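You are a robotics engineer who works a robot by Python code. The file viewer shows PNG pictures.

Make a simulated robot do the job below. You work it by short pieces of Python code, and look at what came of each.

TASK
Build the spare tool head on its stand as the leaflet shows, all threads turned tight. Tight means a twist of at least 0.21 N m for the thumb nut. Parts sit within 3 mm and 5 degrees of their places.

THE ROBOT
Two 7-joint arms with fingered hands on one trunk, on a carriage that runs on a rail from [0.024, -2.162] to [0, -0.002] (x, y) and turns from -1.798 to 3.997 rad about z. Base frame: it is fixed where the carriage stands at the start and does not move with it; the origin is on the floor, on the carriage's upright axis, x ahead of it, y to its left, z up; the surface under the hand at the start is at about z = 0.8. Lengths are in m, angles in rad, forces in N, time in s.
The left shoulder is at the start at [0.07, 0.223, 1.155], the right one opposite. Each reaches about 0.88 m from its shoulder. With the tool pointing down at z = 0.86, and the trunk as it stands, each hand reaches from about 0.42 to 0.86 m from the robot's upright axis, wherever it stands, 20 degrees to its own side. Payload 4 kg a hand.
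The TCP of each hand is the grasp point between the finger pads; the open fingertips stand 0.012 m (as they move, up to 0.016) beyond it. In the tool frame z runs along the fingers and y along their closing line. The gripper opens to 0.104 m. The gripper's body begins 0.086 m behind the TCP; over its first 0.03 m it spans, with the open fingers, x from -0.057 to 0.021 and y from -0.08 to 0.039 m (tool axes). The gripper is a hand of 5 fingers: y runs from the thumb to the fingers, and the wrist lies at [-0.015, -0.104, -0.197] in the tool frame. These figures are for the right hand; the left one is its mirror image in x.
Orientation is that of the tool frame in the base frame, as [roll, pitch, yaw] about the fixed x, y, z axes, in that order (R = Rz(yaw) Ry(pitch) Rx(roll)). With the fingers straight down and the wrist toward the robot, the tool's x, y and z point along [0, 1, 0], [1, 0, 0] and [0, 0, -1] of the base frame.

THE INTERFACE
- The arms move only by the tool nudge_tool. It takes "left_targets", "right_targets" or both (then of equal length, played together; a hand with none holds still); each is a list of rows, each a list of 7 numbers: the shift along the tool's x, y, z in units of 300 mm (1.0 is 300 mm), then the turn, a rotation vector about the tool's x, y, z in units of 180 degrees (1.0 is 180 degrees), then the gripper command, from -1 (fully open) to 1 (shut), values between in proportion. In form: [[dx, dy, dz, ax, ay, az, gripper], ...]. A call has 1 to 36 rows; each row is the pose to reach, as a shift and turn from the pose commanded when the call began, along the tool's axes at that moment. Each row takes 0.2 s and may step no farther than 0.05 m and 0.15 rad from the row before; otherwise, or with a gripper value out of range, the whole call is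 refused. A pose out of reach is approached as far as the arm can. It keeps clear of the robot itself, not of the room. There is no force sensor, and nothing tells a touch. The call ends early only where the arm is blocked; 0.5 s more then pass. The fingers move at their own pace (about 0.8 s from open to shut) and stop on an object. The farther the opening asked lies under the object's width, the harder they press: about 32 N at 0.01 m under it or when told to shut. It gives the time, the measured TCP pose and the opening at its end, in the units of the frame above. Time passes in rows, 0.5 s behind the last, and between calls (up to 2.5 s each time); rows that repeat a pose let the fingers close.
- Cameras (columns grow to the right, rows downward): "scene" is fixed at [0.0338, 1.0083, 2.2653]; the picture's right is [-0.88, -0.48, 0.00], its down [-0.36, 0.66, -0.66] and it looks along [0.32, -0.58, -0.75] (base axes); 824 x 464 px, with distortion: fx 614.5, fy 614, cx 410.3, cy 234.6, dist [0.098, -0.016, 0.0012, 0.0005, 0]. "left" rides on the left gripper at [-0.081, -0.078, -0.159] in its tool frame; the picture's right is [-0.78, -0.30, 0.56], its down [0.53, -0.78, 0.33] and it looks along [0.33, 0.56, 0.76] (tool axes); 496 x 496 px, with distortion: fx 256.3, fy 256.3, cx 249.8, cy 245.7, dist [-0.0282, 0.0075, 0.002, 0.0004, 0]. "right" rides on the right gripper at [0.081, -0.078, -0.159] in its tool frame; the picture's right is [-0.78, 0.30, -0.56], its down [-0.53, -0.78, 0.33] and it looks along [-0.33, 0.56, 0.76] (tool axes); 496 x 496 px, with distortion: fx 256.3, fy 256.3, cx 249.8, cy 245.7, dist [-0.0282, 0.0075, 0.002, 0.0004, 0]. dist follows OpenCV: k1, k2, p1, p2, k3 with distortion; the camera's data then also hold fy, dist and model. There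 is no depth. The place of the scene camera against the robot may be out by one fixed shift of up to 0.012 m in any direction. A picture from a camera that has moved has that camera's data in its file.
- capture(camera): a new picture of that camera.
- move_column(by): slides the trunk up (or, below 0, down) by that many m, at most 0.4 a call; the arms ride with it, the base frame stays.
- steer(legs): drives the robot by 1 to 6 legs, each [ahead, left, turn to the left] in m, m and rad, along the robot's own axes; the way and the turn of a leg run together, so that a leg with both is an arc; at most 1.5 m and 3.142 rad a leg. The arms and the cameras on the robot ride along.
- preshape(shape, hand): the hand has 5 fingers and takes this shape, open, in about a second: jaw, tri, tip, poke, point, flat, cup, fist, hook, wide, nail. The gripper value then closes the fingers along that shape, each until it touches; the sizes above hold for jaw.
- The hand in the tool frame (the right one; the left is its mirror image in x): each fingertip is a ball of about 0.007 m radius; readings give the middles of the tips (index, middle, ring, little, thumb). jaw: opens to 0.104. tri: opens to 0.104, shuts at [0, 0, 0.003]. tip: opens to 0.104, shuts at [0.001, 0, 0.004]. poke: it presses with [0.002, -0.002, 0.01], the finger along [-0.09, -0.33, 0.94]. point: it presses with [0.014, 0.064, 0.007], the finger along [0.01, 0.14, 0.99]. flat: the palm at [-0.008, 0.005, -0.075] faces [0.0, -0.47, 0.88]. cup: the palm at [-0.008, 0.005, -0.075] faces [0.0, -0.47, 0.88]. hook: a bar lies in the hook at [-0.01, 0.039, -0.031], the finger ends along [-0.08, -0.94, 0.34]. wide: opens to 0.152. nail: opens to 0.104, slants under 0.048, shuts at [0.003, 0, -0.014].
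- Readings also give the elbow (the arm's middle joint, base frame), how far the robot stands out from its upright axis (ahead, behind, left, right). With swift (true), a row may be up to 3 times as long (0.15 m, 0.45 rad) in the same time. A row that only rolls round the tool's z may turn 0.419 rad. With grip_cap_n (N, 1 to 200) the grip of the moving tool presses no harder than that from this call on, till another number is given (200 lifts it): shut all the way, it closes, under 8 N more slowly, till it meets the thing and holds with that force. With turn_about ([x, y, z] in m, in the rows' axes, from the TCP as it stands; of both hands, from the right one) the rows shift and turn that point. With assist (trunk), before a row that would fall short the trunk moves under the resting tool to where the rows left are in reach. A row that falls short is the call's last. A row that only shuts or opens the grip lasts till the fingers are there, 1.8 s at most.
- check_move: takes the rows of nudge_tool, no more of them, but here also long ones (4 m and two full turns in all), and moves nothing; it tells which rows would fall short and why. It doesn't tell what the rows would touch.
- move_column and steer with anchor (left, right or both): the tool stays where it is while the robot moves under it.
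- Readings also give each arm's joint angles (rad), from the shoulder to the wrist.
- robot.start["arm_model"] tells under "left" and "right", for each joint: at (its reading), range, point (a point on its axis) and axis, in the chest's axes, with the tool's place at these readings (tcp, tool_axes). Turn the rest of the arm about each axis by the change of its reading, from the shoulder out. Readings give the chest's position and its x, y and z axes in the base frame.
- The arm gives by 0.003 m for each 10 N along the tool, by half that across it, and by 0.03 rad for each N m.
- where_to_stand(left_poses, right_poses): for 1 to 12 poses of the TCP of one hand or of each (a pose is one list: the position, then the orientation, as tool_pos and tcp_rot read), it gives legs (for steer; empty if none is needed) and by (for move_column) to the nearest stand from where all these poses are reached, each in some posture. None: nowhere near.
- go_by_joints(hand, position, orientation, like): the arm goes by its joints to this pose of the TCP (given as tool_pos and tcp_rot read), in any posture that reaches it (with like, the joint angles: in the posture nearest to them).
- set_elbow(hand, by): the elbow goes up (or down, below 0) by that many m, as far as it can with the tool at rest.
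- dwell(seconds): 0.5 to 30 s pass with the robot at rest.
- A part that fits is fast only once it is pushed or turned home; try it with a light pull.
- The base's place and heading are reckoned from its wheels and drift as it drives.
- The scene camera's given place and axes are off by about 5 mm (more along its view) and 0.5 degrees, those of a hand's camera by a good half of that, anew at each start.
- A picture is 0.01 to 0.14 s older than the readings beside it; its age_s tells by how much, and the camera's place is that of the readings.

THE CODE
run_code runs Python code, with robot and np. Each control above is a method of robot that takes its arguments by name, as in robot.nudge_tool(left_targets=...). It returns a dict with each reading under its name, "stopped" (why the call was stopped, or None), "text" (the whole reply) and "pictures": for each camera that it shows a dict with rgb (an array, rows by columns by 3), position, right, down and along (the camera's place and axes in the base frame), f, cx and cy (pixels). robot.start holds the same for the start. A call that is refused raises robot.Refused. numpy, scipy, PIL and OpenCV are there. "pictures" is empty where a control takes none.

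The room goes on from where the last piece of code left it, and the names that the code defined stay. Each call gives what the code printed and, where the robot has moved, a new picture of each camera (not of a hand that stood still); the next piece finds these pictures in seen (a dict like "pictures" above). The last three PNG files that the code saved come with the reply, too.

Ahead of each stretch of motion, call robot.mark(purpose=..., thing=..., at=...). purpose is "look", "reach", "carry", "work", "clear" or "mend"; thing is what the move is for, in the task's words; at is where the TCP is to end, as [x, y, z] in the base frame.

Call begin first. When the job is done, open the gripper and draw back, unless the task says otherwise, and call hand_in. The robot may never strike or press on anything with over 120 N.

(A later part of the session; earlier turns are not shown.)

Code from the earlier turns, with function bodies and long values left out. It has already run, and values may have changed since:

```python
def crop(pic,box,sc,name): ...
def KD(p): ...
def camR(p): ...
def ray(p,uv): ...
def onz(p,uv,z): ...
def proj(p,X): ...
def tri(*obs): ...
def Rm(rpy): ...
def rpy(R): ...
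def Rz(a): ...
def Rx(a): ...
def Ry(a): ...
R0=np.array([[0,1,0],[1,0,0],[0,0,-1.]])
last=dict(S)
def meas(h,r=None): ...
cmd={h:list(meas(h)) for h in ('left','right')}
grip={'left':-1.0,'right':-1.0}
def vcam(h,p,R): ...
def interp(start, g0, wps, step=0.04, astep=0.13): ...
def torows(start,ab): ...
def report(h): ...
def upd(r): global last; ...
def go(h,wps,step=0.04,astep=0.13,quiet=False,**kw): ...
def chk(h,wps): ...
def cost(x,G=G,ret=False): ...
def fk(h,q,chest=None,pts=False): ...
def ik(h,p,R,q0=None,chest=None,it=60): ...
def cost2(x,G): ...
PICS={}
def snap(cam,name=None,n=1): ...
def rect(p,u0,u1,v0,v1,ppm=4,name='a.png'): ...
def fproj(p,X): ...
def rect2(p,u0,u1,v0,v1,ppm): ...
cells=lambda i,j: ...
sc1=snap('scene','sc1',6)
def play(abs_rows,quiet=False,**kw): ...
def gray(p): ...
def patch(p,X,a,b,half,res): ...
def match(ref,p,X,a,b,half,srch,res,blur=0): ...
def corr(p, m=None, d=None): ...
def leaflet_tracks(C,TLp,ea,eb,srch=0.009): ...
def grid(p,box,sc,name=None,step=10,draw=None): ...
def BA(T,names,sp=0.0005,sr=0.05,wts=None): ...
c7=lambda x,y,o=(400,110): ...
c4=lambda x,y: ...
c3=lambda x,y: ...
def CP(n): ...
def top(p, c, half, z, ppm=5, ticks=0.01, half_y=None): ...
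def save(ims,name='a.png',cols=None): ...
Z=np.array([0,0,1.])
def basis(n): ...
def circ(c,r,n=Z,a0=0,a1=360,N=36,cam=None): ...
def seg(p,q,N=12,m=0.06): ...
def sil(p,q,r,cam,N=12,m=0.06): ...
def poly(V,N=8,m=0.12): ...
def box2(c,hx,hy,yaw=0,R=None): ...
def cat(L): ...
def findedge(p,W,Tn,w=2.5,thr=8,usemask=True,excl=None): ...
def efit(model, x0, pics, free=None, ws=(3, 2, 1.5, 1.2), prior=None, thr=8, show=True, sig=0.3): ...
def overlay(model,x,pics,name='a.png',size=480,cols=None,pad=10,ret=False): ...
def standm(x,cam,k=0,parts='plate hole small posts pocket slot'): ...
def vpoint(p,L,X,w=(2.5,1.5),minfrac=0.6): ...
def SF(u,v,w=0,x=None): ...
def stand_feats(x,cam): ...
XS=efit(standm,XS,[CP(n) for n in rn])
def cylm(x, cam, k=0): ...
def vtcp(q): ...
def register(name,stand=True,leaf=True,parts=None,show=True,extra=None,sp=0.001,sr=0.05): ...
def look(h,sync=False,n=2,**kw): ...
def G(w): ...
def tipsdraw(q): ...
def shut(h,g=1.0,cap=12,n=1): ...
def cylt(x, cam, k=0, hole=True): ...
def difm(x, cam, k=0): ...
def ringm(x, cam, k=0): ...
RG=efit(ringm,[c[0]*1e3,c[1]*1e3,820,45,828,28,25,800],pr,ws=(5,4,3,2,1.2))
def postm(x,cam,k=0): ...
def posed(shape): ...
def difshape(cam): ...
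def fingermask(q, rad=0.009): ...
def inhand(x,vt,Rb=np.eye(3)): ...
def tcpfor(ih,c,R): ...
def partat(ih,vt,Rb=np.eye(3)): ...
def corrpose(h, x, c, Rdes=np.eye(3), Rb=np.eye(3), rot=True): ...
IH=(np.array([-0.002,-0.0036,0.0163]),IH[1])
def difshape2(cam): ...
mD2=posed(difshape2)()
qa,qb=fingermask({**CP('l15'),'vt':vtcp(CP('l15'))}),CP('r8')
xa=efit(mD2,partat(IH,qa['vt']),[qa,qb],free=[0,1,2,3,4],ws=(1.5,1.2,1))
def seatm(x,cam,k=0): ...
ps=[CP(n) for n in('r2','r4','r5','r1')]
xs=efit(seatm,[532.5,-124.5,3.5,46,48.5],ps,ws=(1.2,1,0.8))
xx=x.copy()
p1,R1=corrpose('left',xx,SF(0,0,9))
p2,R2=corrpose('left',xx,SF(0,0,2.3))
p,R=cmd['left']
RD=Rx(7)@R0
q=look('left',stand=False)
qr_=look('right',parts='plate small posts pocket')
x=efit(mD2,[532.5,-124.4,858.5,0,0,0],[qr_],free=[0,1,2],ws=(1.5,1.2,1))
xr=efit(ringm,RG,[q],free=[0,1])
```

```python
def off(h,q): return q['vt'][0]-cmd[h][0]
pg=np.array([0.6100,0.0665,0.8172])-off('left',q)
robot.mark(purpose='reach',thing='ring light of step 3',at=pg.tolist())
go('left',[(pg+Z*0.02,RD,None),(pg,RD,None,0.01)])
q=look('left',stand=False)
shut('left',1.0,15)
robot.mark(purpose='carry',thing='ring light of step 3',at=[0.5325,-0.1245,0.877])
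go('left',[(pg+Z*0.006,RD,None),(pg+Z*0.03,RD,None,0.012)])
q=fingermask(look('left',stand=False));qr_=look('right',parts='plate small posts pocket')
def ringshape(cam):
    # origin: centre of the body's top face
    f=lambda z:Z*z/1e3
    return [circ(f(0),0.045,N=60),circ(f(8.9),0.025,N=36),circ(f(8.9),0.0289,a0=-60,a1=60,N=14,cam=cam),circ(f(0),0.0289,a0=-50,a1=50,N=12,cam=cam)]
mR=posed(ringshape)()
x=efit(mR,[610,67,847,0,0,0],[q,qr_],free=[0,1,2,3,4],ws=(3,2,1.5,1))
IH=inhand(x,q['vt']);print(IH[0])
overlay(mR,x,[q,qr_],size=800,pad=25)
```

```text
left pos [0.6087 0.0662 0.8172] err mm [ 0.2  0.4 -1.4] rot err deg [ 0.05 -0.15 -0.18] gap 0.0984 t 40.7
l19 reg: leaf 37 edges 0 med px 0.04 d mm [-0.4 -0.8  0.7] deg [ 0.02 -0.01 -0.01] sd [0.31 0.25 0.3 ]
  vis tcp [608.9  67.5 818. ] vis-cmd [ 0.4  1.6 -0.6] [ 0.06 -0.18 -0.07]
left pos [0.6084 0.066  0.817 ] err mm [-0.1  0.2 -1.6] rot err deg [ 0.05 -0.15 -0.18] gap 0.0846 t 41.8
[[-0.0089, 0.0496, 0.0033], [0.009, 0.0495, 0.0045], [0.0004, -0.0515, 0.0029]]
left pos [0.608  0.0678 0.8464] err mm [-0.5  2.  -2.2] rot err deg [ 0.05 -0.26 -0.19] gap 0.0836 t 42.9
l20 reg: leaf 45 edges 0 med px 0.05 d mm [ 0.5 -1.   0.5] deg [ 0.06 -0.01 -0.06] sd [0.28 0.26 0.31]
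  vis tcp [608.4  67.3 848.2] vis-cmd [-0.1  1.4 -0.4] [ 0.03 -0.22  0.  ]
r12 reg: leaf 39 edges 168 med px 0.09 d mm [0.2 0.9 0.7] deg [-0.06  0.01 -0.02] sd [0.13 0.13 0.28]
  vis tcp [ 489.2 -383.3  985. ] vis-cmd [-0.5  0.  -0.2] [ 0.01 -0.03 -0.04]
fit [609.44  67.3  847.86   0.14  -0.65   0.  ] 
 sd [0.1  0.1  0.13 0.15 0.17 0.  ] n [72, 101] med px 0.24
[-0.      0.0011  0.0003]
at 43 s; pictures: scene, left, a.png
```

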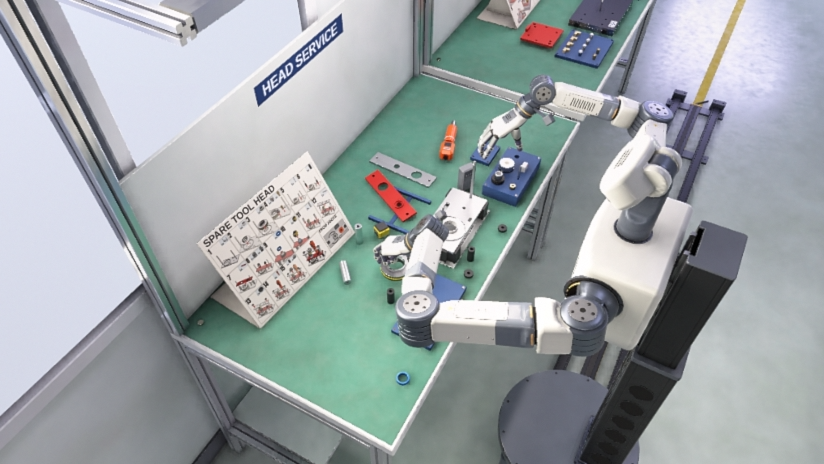

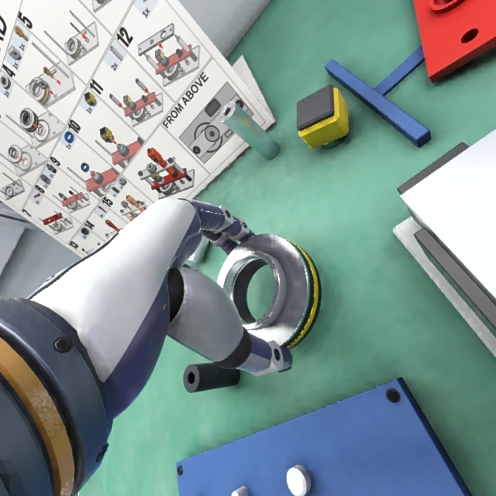

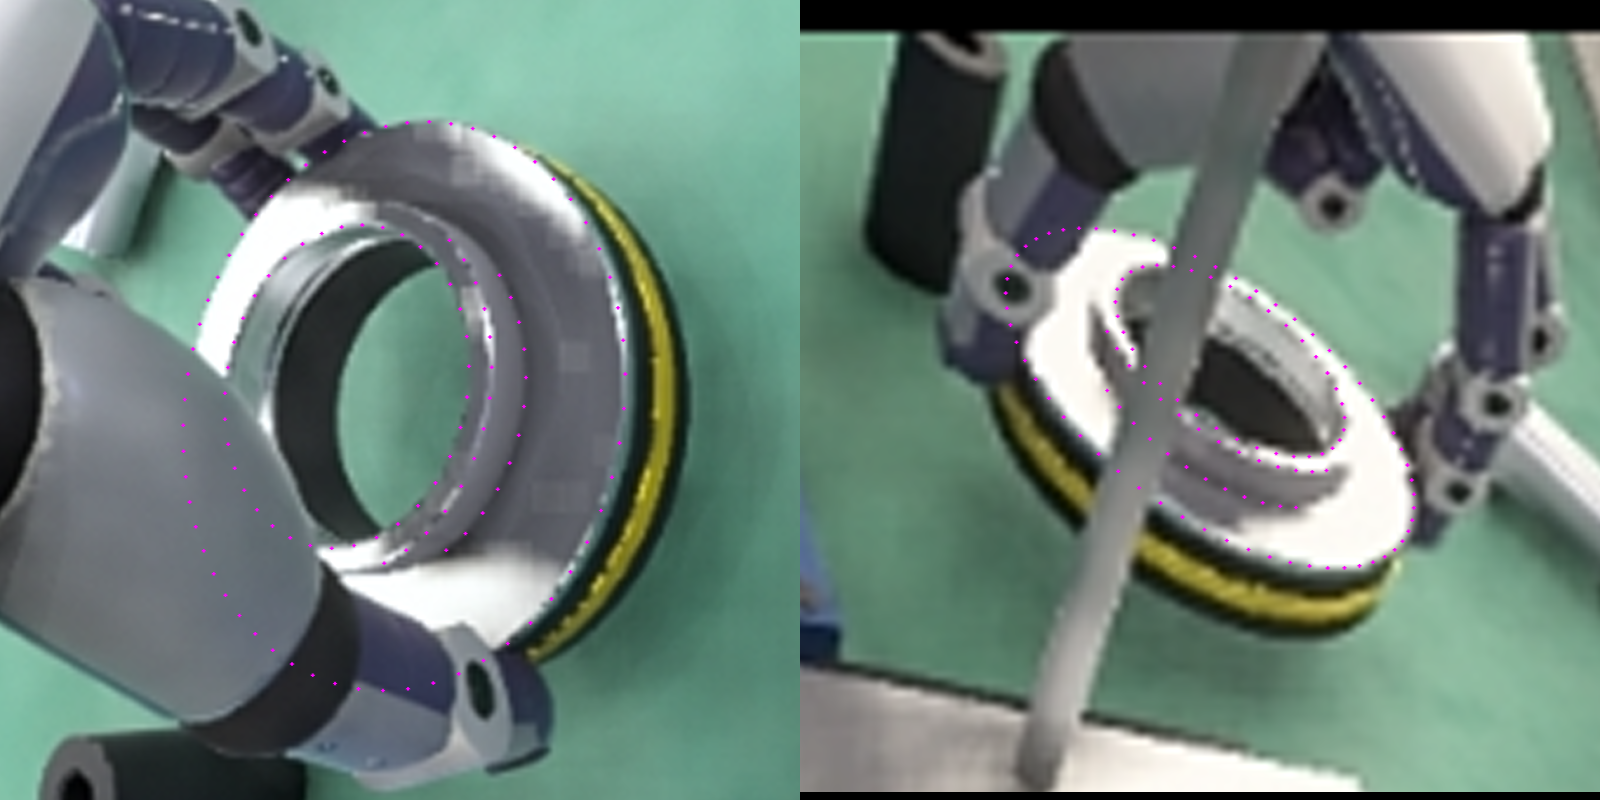

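```python
pt,Rt=tcpfor(IH,SF(0,0,21.5),np.eye(3));pt=pt-np.array([0,1.4e-3,-2e-3])
go('left',[((0.607,0.05,0.97),Rt,None),((0.58,-0.01,1.06),Rt,None),((0.545,-0.10,1.06),Rt,None),(pt+[0,-0.018,0.16],Rt,None),(pt+[0,-0.012,0.06],Rt,None),(pt+[0,0,0.018],Rt,None,0.02)],step=0.045)
PP='plate small posts pocket slot'
q=fingermask(look('left',leaf=False,parts=PP));qr_=look('right',parts='plate small posts pocket')
x=efit(mR,partat(IH,q['vt']),[q,qr_],free=[0,1,2,3,4],ws=(2,1.5,1));print(inhand(x,q['vt'])[0])
overlay(mR,x,[q,qr_],size=800,pad=25)
```

```text
left pos [ 0.5308 -0.1264  0.8949] err mm [-0.7 -0.5 -2.2] rot err deg [-0.07 -0.   -0.06] gap 0.0823 t 46.8
l21 reg: leaf 0 edges 115 med px 0.15 d mm [-1.2 -0.8  0.5] deg [-0.1   0.03  0.1 ] sd [0.14 0.13 0.14]
  vis tcp [ 531.1 -125.2  894.6] vis-cmd [-0.3  0.7 -2.5] [-0.03  0.03  0.04]
r13 reg: leaf 39 edges 137 med px 0.07 d mm [ 0.6  1.  -0.1] deg [-0.05 -0.01 -0.02] sd [0.15 0.13 0.33]
  vis tcp [ 489.9 -383.1  984.4] vis-cmd [ 0.2  0.2 -0.8] [ 0.03 -0.06 -0.05]
fit [ 532.56 -125.11  894.39    0.37    0.56    0.04] 
 sd [0.11 0.12 0.17 0.16 0.16 0.  ] n [71, 104] med px 0.25
[0.0001 0.0014 0.0002]
at 47 s; pictures: scene, left, a.png
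```

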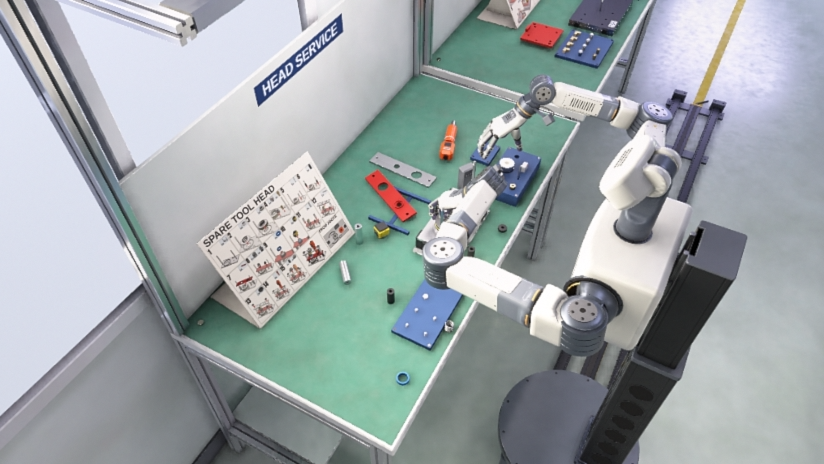

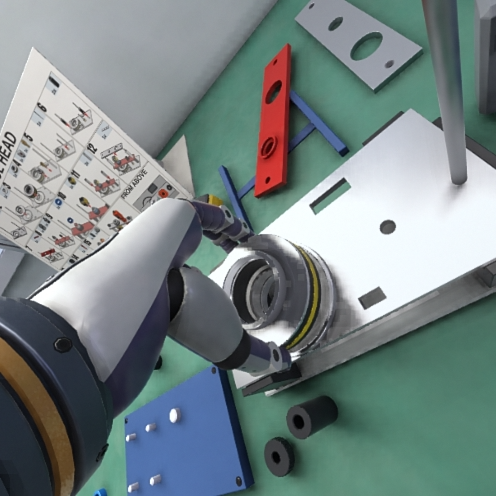

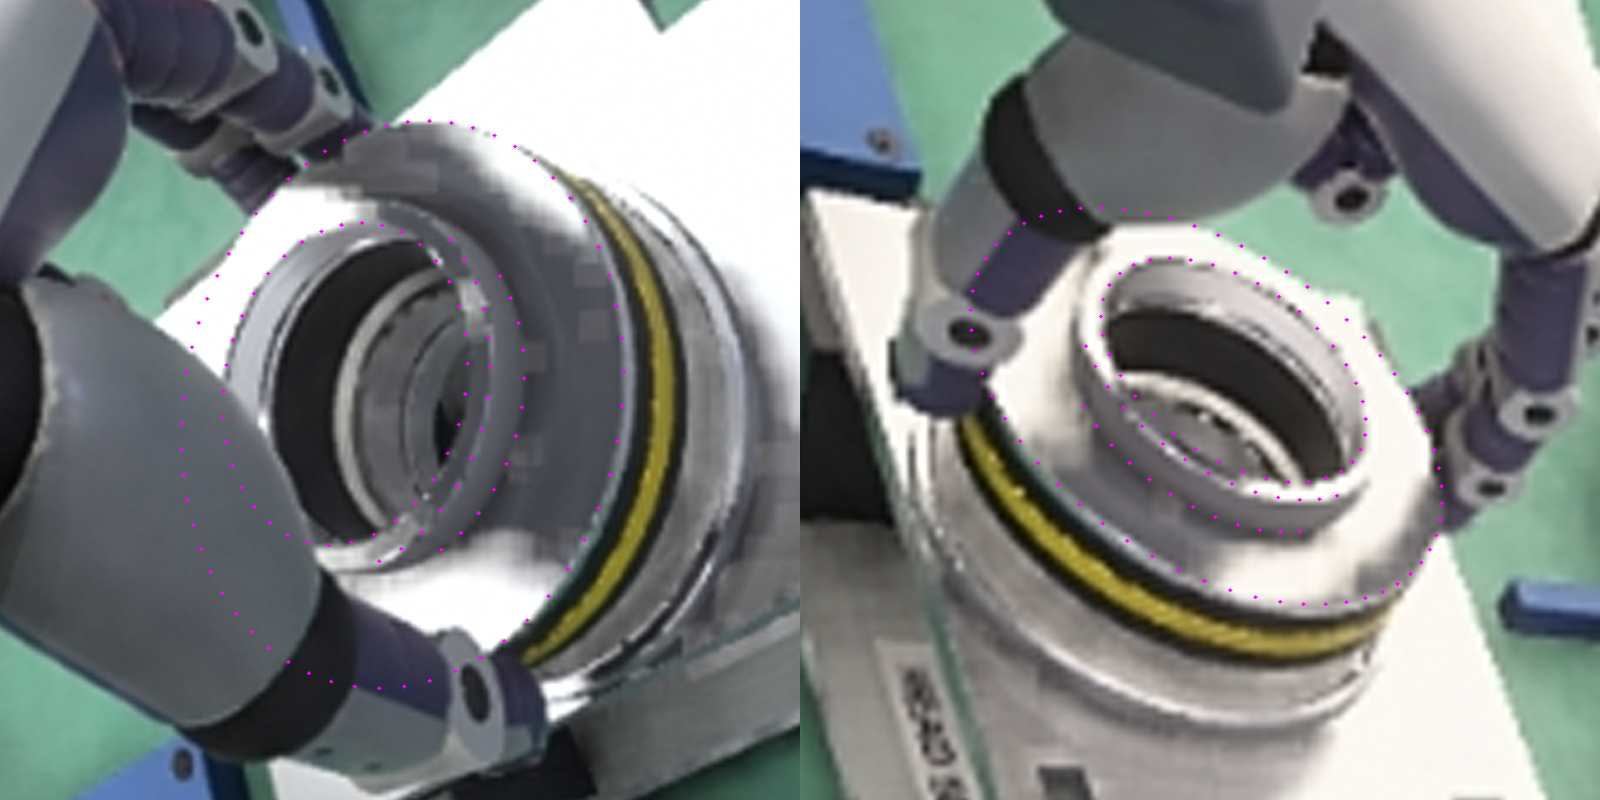

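```python
xx=x.copy();xx[5]=0;xx[3:5]*=0.6
p1,R1=corrpose('left',xx,SF(0,0.1,35));p2,R2=corrpose('left',xx,SF(0,0.1,20.3))
go('left',[(p1,R1,None),(p2,R2,None,0.004)])
q=fingermask(look('left',leaf=False,parts=PP));qr_=look('right',parts='plate small posts pocket')
x=efit(mR,partat(IH,q['vt']),[q,qr_],free=[0,1,2,3,4],ws=(2,1.5,1));print(inhand(x,q['vt'])[0])
overlay(mR,x,[q,qr_],size=800,pad=25)
```

```text
left pos [ 0.5311 -0.1264  0.8792] err mm [-0.3 -1.3  0.9] rot err deg [-0.02 -0.36 -0.02] gap 0.0827 t 48.1
l22 reg: leaf 0 edges 116 med px 0.15 d mm [-0.2 -1.   0.2] deg [-0.04  0.    0.1 ] sd [0.13 0.12 0.13]
  vis tcp [ 530.8 -124.4  879. ] vis-cmd [-0.6  0.7  0.7] [-0.1  -0.41 -0.01]
r14 reg: leaf 39 edges 141 med px 0.09 d mm [ 0.5  0.9 -0.2] deg [-0.01 -0.03 -0.02] sd [0.15 0.13 0.33]
  vis tcp [ 489.3 -383.1  984.2] vis-cmd [-0.3  0.2 -1. ] [ 0.07 -0.08 -0.03]
fit [ 532.59 -124.42  879.04    0.08   -0.01   -0.01] 
 sd [0.12 0.13 0.19 0.2  0.19 0.  ] n [70, 98] med px 0.23
[0.     0.0018 0.    ]
at 48 s; pictures: scene, left, a.png
```

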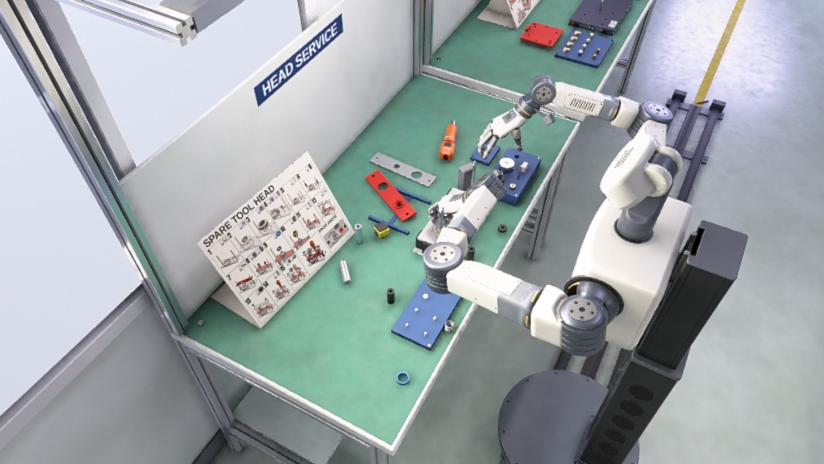

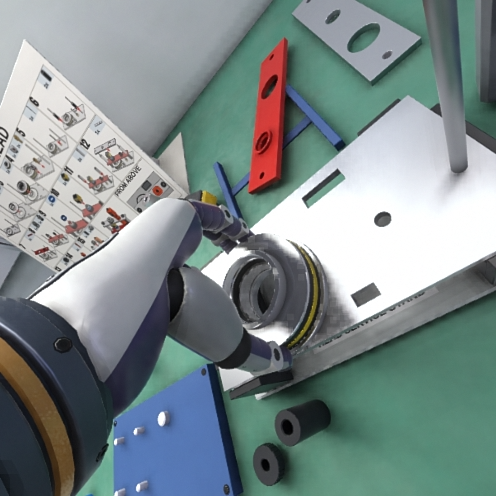

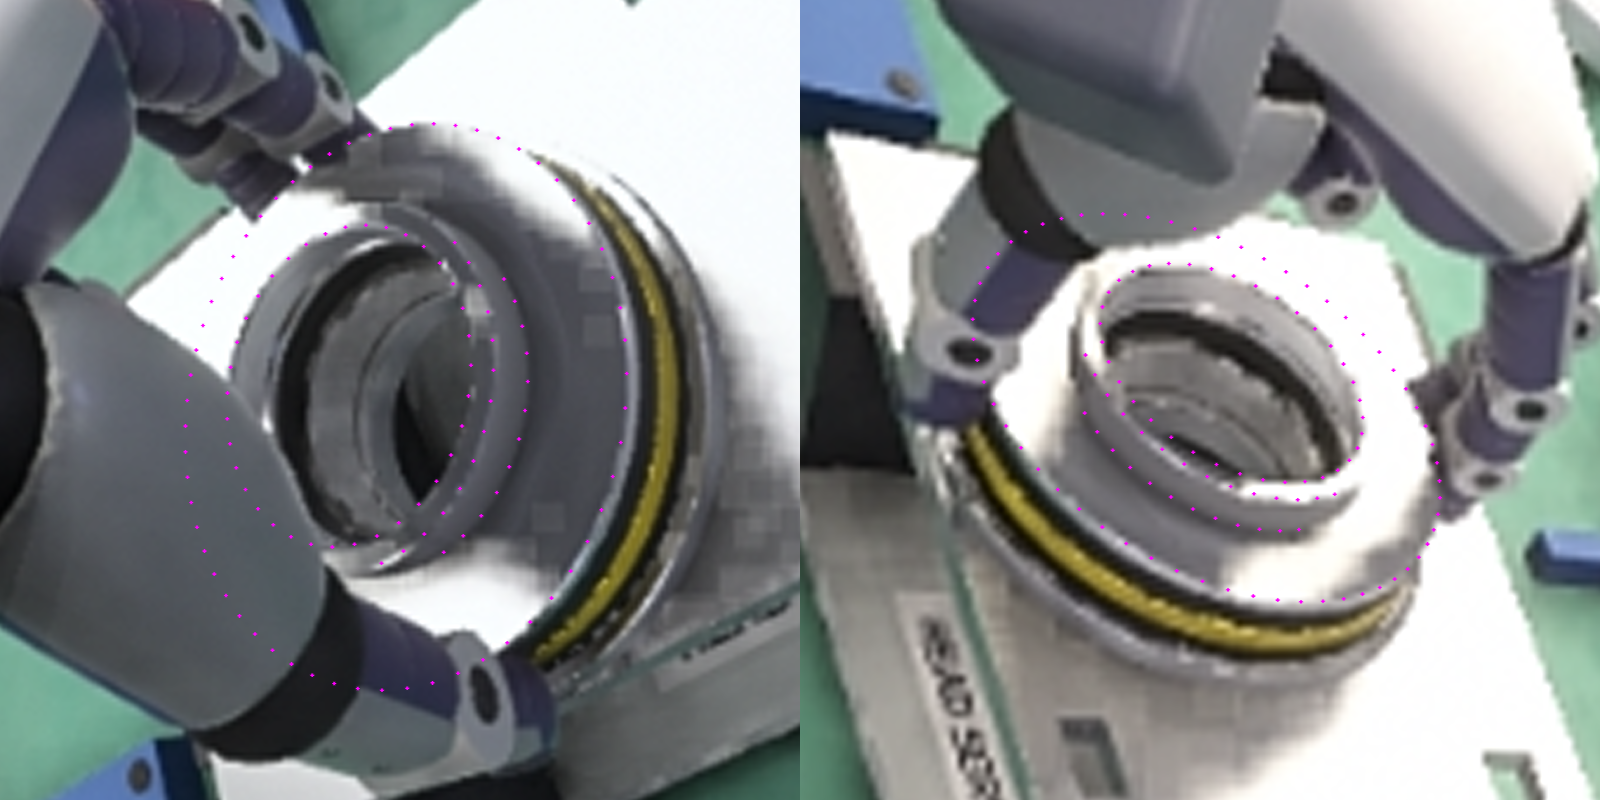

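```python
def botm(c):
    def m(x,cam,k=0):
        cc=c[k]
        return [circ(cc-Z*x[0]/1e3,x[1]/1e3,a0=-88,a1=88,N=60,cam=cam)]
    return m
c0=np.array([610.1,67,817.45])/1e3
pp_=[CP('r2'),CP('r4'),CP('l18'),CP('l9'),CP('r12'),CP('l20')];cc=[c0]*4+[np.array([609.44,67.3,847.86])/1e3]*2
m=botm(cc);xb=efit(m,[18.5,45],pp_,ws=(2,1.5,1))
ims=overlay(m,xb,[pp_[k] for k in range(6)],ret=True,size=450,pad=8)
m2=botm([x[:3]/1e3]*2);ims+=overlay(m2,xb,[q,qr_],ret=True,size=450,pad=8)
save(ims,'a.png',4)
W=lambda k:[cat(m2(xb,k['position']))[0],(circ(SF(0,0,5.2),0.0487,N=90)[0],(0,255,255)),(circ(SF(0,0,5.2),0.0462,N=90)[0],(0,255,0))]
save([grid(qr_,(110,110,200,170),10),grid(qr_,(110,110,200,170),10,draw=W(qr_)),grid(CP('r13'),(110,110,200,170),10),grid(CP('r11'),(110,110,200,170),10,draw=W(qr_))],'b.png',2)
```

```text
fit [18.6  45.35] 
 sd [0.09 0.04] n [55, 55, 58, 53, 53, 48] med px 0.16
at 48 s; pictures: a.png, b.png
```

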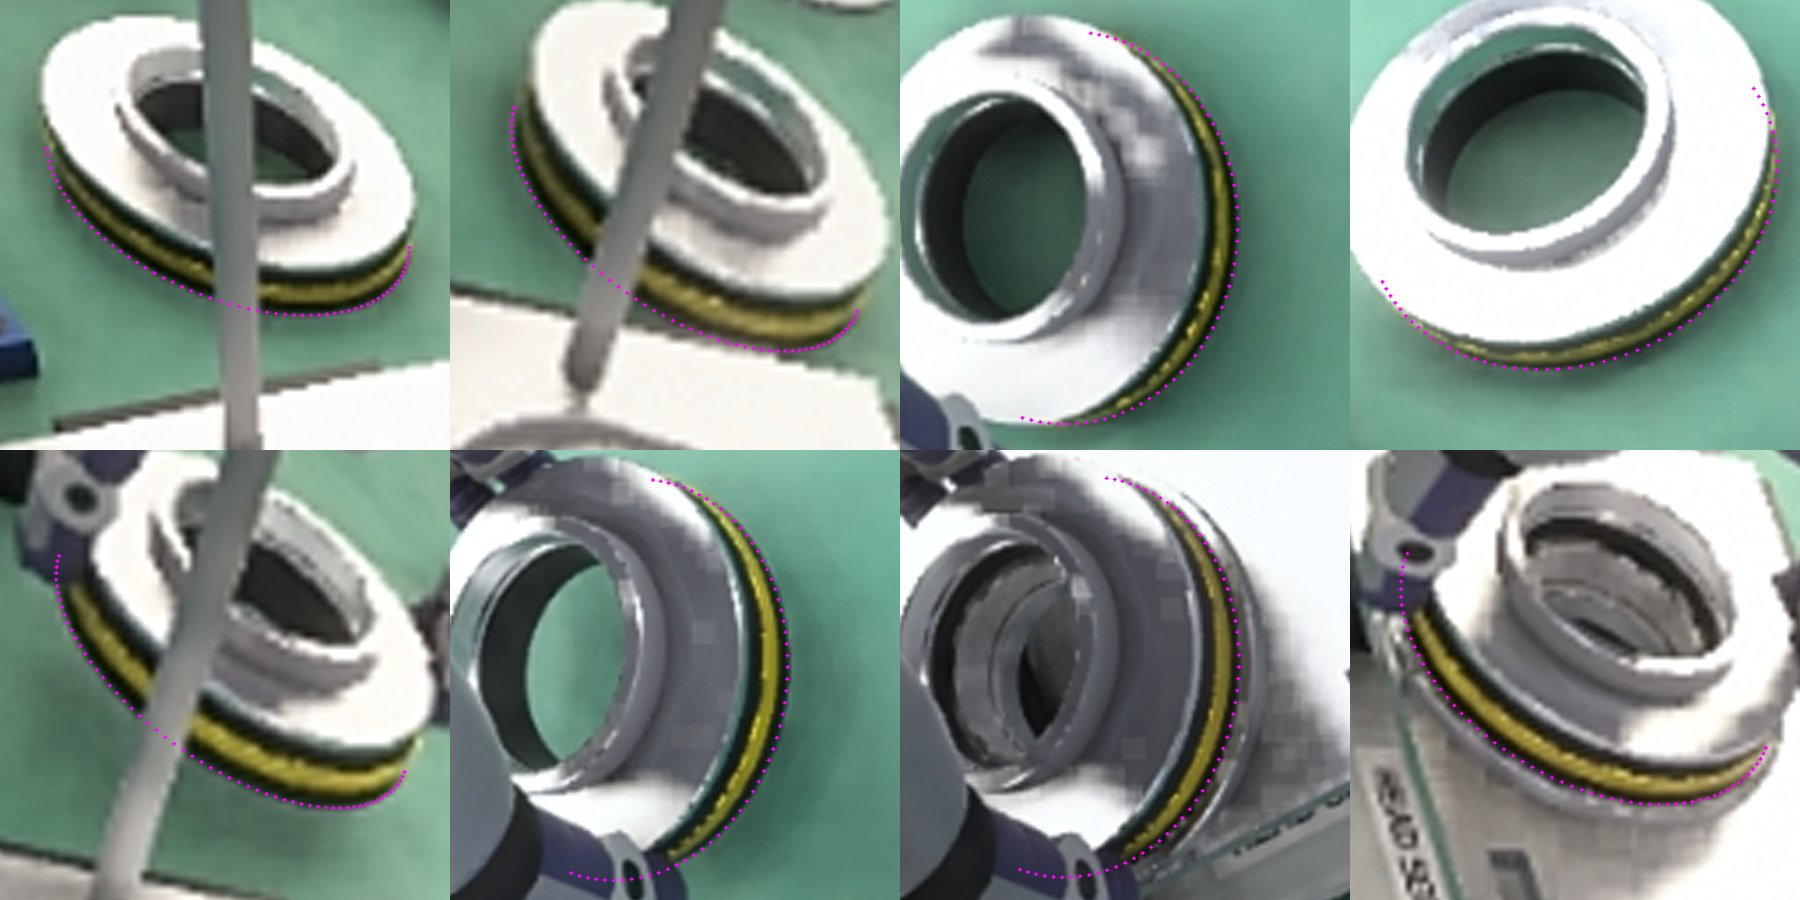

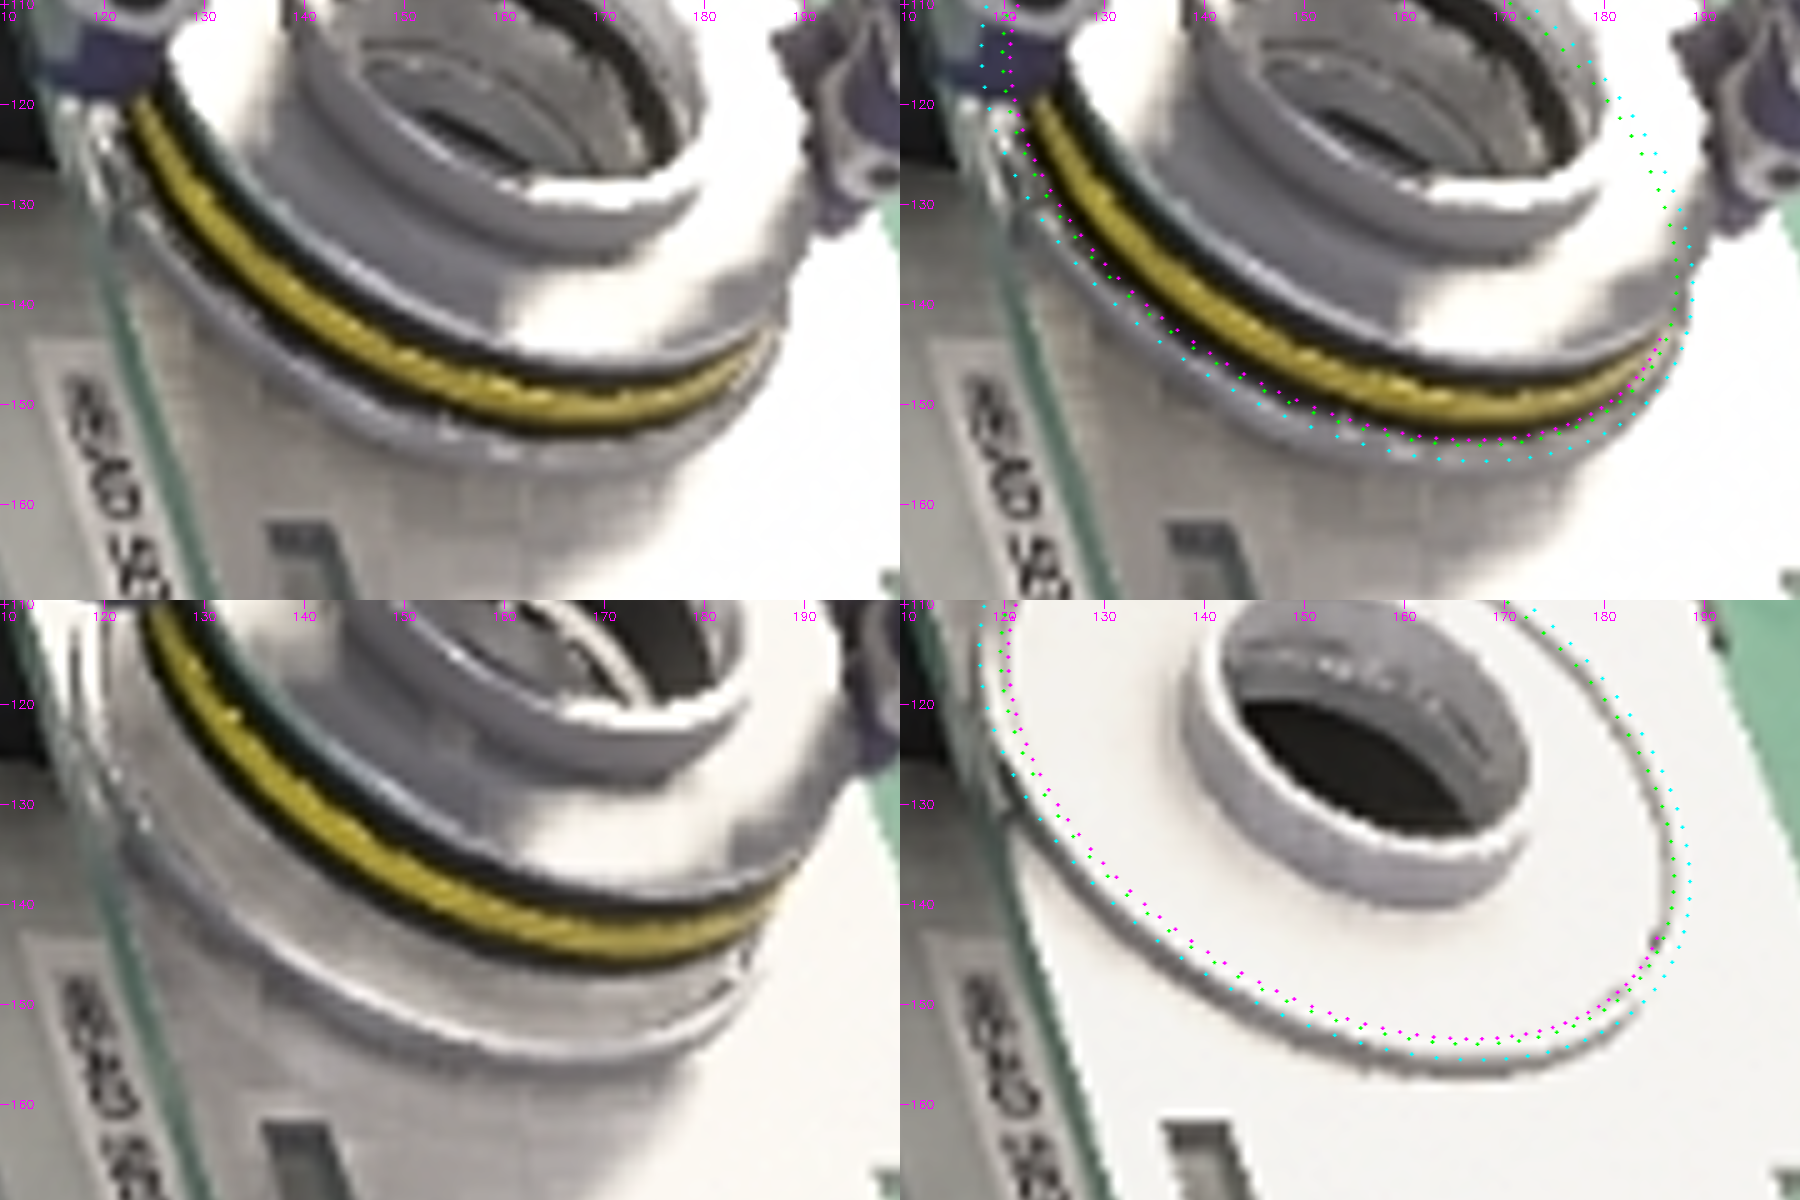

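```python
def ontoolx(name,uv,xt):
    q=CP(name);v,Rv=vtcp(q);o=Rv.T@(q['position']-v);d=Rv.T@ray(q,uv);return ((o+d*(xt-o[0])/d[0])*1e3).round(1)
print('l6 gap44: PIP',ontoolx('l6',(231.5,220.3),-0.018),'DIP',ontoolx('l6',(249.8,237.7),-0.017),'thumb IP',ontoolx('l6',(269.5,335),-0.011))
print('l5 open : PIP',ontoolx('l18',(229,218),-0.018),'DIP',ontoolx('l18',(243,224),-0.017),'thumb IP',ontoolx('l18',(278,360),-0.011))
print('l8 shut : PIP',ontoolx('l8',(237,229),-0.018),'DIP',ontoolx('l8',(255,256),-0.017),'thumb IP',ontoolx('l8',(264,314),-0.011))
for uv in((195,201),(165,197),(200,235),(175,262),(35,295),(110,410),(235,355),(215,285),(170,325)): print(uv,ontoolx('l6',uv,-0.012))
crop(CP('r13'),(100,0,260,160),6,'a.png');crop(sc1,(225,250,345,320),9,'b.png');crop(PICS['sc3'],(470,75,600,160),9,'c.png')
```

```text
l6 gap44: PIP [-18.   41.6 -32.7] DIP [-17.   36.3 -10.2] thumb IP [-11.  -40.3 -21.5]
l5 open : PIP [-18.   42.4 -35.3] DIP [-17.   49.4 -13.1] thumb IP [-11.  -54.8 -21.7]
l8 shut : PIP [-18.   35.  -28.9] DIP [-17.   17.1 -13.5] thumb IP [-11.  -26.6 -19.1]
(195, 201) [-12.   47.2 -62.4]
(165, 197) [-12.   32.3 -89. ]
(200, 235) [-12.   15.7 -65.9]
(175, 262) [-12.  -11.7 -89.2]
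(35, 295) [ -12.   -39.1 -138.7]
(110, 410) [ -12.   -66.7 -119.2]
(235, 355) [-12.  -52.8 -62.1]
(215, 285) [-12.  -17.3 -63.7]
(170, 325) [-12.  -42.4 -96.8]
at 48 s; pictures: a.png, b.png, c.png
```

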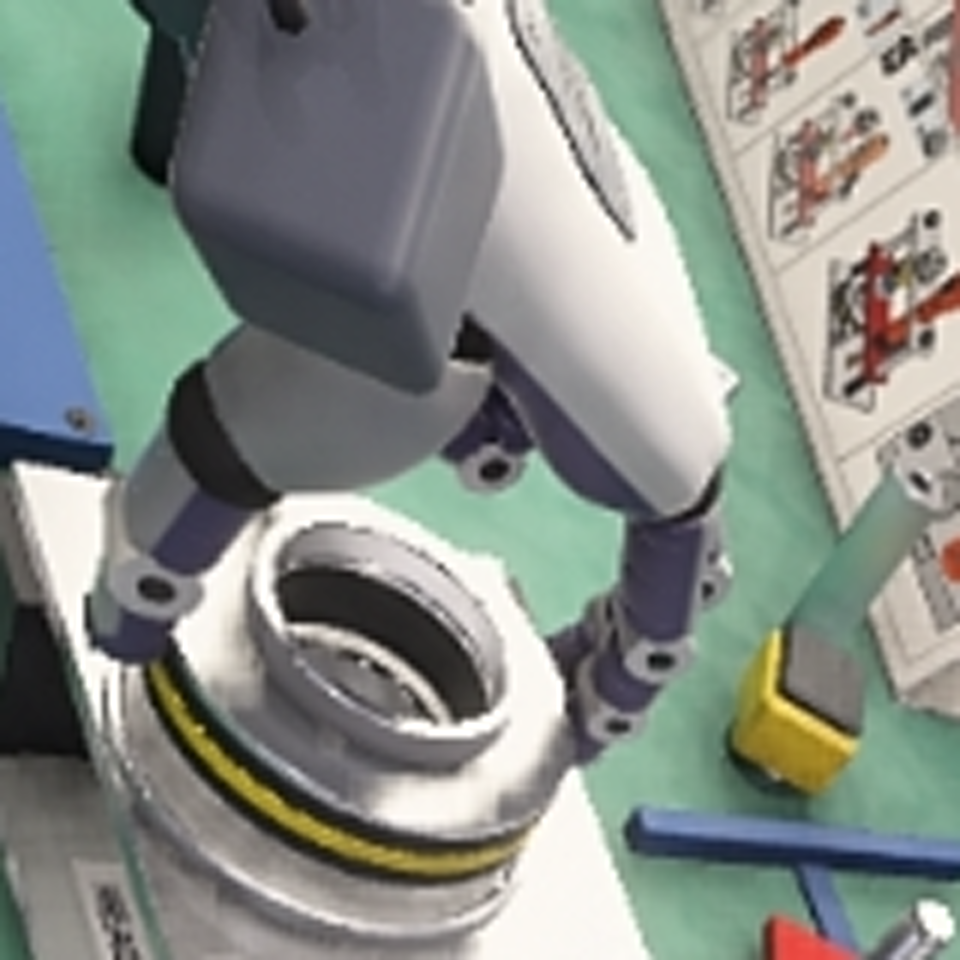

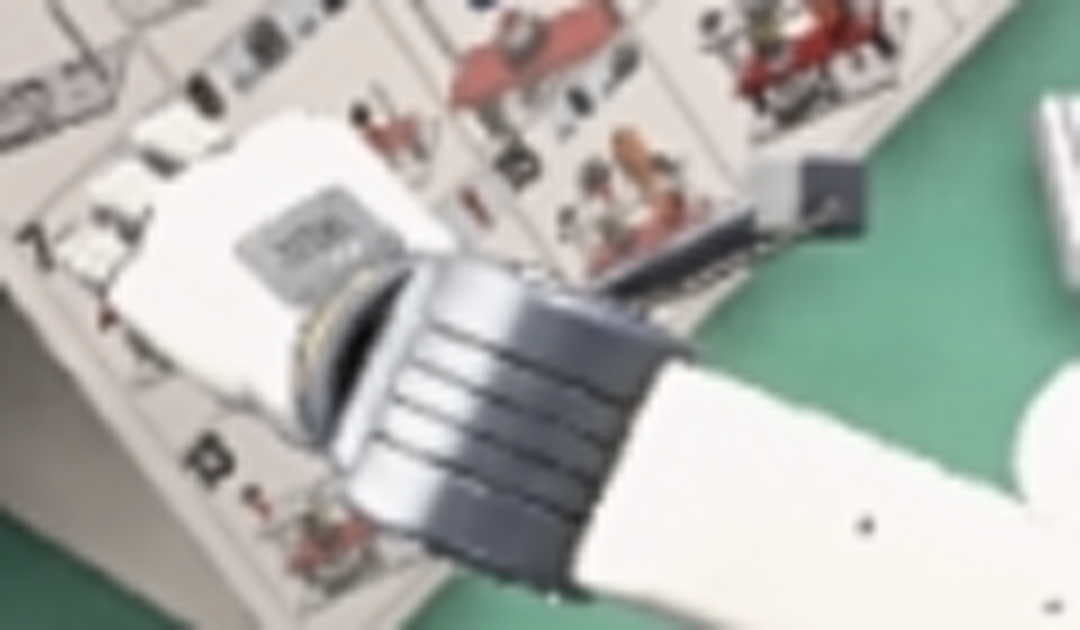

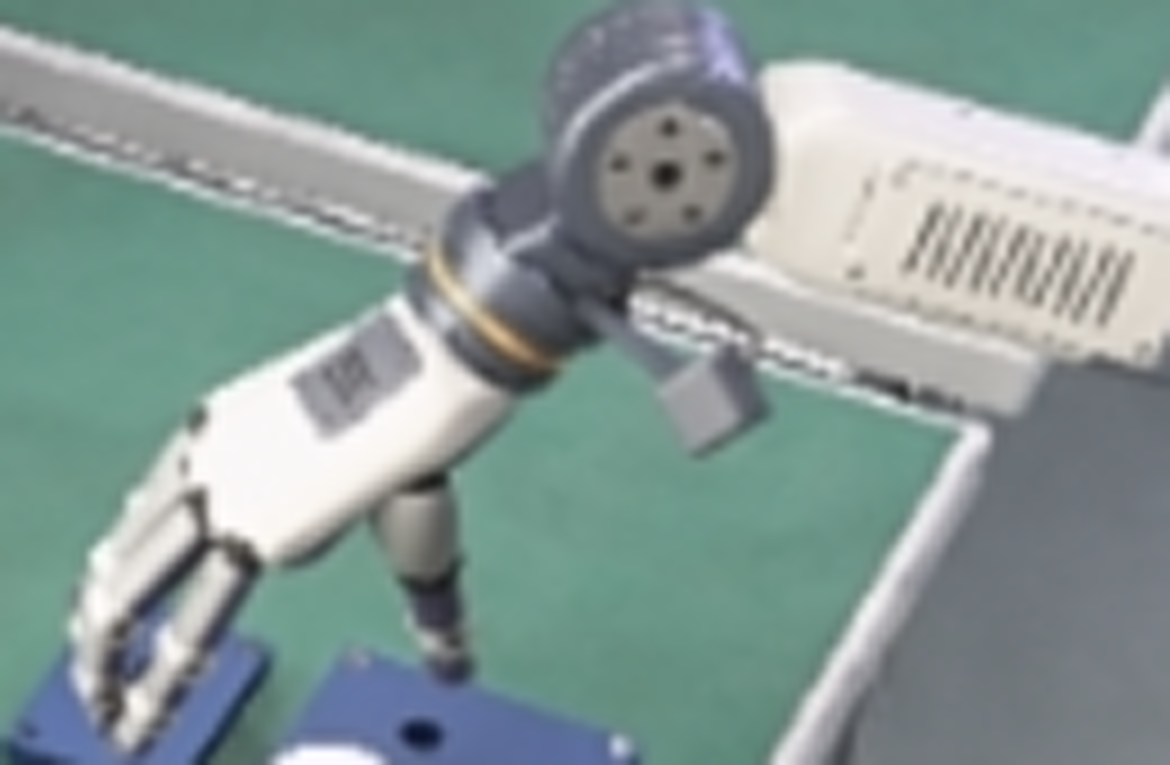

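```python
def hspheres(h,gap=0.03,shape='tri'):
    yt=gap/2+0.007;yd=np.interp(yt,[0.007,0.013,0.03,0.058],[0.012,0.017,0.036,0.05]);yp=np.interp(yt,[0.007,0.03,0.058],[0.033,0.042,0.044]);Sx=[]
    def chain(pts,name):
        for a,b in zip(pts[:-1],pts[1:]):
            for t in(0,0.5): Sx.append((*(np.array(a)*(1-t)+np.array(b)*t),name))
        Sx.append((*pts[-1],name))
    fing=lambda x,xm,dz=0:[(x,yt,0.005+dz,0.0085),(x,yd,-0.012+dz,0.0095),(x,yp,-0.033+dz/2,0.0105),(xm,0.036,-0.068,0.013)]
    curl=lambda x,xm,dz:[(x,-0.007,-0.055+dz,0.008),(x+0.002,-0.008,-0.038+dz,0.009),(x+0.004,0.014,-0.033+dz,0.010),(xm,0.032,-0.07+dz/2,0.012)]
    if shape in('tri','jaw'):
        chain(fing(-0.009 if shape=='tri' else -0.006,-0.011),'index');chain(fing(0.009 if shape=='tri' else 0.011,0.01),'middle')
    else:
        chain(fing(-0.001,-0.011),'index');chain(curl(0.012,0.01,0.003),'middle')
    if shape=='jaw': chain(fing(0.028,0.029,-0.004),'ring');chain(fing(0.043,0.045,-0.02),'little')
    else: chain(curl(0.025,0.029,0),'ring');chain(curl(0.037,0.046,-0.007),'little')
    chain([(0,-yt,0.004,0.0095),(0,-(yt*0.65+0.018),-0.02,0.012),(0,-0.036-0.12*(yt-0.03),-0.055,0.018),(0,-0.032,-0.08,0.022)],'thumb')
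    for x in(-0.006,0.017,0.04):
        for y,z in((0.018,-0.08),(-0.008,-0.095),(-0.033,-0.11)): Sx.append((x,y,z,0.018,'palm'))
    Sx+=[(0.015,-0.055,-0.132,0.036,'cuff'),(0.015,-0.075,-0.158,0.036,'cuff'),(0.015,-0.104,-0.197,0.054,'wrist'),(-0.085,-0.085,-0.168,0.026,'camera'),(-0.045,-0.082,-0.165,0.012,'strut')]
    A=np.array([s[:4] for s in Sx],float)
    if h=='right': A[:,0]*=-1
    return A,[s[4] for s in Sx]
OBS={}
def ocyl(name,c,r,z0,z1): OBS[name]=('c',np.array(c[:2],float),r,z0,z1)
def obox(name,c,hx,hy,z0,z1,yaw=0): OBS[name]=('b',np.array(c[:2],float),np.array([hx,hy]),z0,z1,yaw)
def sdf(o,X):
    if o[0]=='p': return (X-o[1])@o[2]
    dz=np.maximum(o[3]-X[:,2],X[:,2]-o[4])
    if o[0]=='c': d=np.c_[np.linalg.norm(X[:,:2]-o[1],axis=1)-o[2],dz]
    else: d=np.c_[np.abs((X[:,:2]-o[1])@Rz(o[5])[:2,:2])-o[2],dz]
    return np.linalg.norm(np.maximum(d,0),axis=1)+np.minimum(d.max(1),0)
ZT=0.799
obox('table',(0.70,-0.2),0.345,0.85,0.7,ZT);OBS['wall']=('p',np.array([1.03,0,0]),np.array([-1.,0,0]))
obox('stand',SF(10,-44),0.067,0.128,ZT,0.8553,0.58)
ocyl('postL',SF(0,62),0.004,0.85,1.009);ocyl('postR',SF(0,-150),0.004,0.85,1.009)
ocyl('ringlight',SF(0,0),0.046,0.85,0.888)
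obox('block',(0.471,-0.469),0.061,0.109,ZT,0.837,0.6);obox('tray',(0.463,0.122),0.062,0.115,ZT,0.83)
ocyl('black1',(0.5755,0.1567),0.011,ZT,0.849);ocyl('black2',(0.442,-0.131),0.011,ZT,0.849)
ocyl('silver1',(0.7726,0.013),0.011,ZT,0.872);ocyl('cube',(0.728,-0.047),0.027,ZT,0.84);ocyl('ctrl',(0.59,-0.36),0.028,ZT,0.89)
ocyl('spring',(0.388,0.14),0.015,ZT,0.83)
for t in np.linspace(0,1,8): obox('leaf%d'%int(t*7),(0.815+0.15*t,0.19-0.013*t),0.012,0.21,ZT,0.83+0.25*t,-6)
def wsph(h,p,R,gap=0.03,shape='tri',q=None,chest=None):
    A,nm=hspheres(h,gap,shape);X=p+A[:,:3]@R.T;r=A[:,3]
    if q is not None:
        PT=fk(h,q,chest,True)[2];t=np.linspace(0.15,1,7)[:,None]
        X=np.vstack([X,PT[5]*(1-t)+PT[3]*t,PT[3]*(1-t)+PT[1]*t]);r=np.r_[r,[0.042]*6,0.062,[0.05]*7];nm=nm+['forearm']*7+['upper']*7
    return X,r,nm
def clear(h,p,R,gap=0.03,shape='tri',skip=(),q=None,top_=3,other=None,chest=None):
    X,r,nm=wsph(h,np.array(p,float),R,gap,shape,q,chest);out=[]
    for k,o in OBS.items():
        if k in skip: continue
        d=sdf(o,X)-r;i=d.argmin();out.append((round(float(d[i])*1e3,1),k,nm[i]))
    if other is not None:
        D=np.linalg.norm(X[:,None]-other[0][None],axis=2)-r[:,None]-other[1][None];i,j=np.unravel_index(D.argmin(),D.shape);out.append((round(float(D[i,j])*1e3,1),'other '+other[2][j],nm[i]))
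    return sorted(out)[:top_]
SHAPE={'left':'tri','right':'jaw'}
def cursph(h): return wsph(h,*cmd[h],(1-grip[h])*0.052,SHAPE[h],np.array(last[h+'_joint angles']))
def pathclear(h,wps,gap=None,skip=(),shape=None,start=None):
    ab=interp(start or cmd[h],grip[h],wps,0.012,0.06);q=np.array(last[h+'_joint angles']);best={};oth=cursph('left' if h=='right' else 'right');worst=0
    for i,(p,R,g) in enumerate(ab):
        q,e=ik(h,p,R,q);worst=max(worst,e)
        for d,k,n in clear(h,p,R,gap if gap is not None else (1-g)*0.052,shape or SHAPE[h],skip,q,4,oth):
            if k not in best or d<best[k][0]: best[k]=(d,k,n,round(i/len(ab),2))
    print(h,'path clearance',sorted(best.values())[:5],'ik err',round(worst,4),'q end',q.round(2))
print(clear('left',*cmd['left'],0.09,q=np.array(last['left_joint angles']),top_=5))
# parts in the blue block
pb=[CP(n) for n in('r1','r2','r3','r4','sc1')]
save([top(p,(0.47,-0.47),0.07,0.8365,4,0.02,0.115) for p in pb[1:]],'a.png',2)
save([grid(CP('r4'),(115,290,250,480),6),grid(CP('r2'),(125,300,240,430),8)],'b.png')
```

```text
[(-7.9, 'ringlight', 'index'), (8.4, 'stand', 'index'), (13.0, 'postL', 'palm'), (27.5, 'black2', 'thumb'), (64.7, 'table', 'index')]
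at 48 s; pictures: a.png, b.png
```

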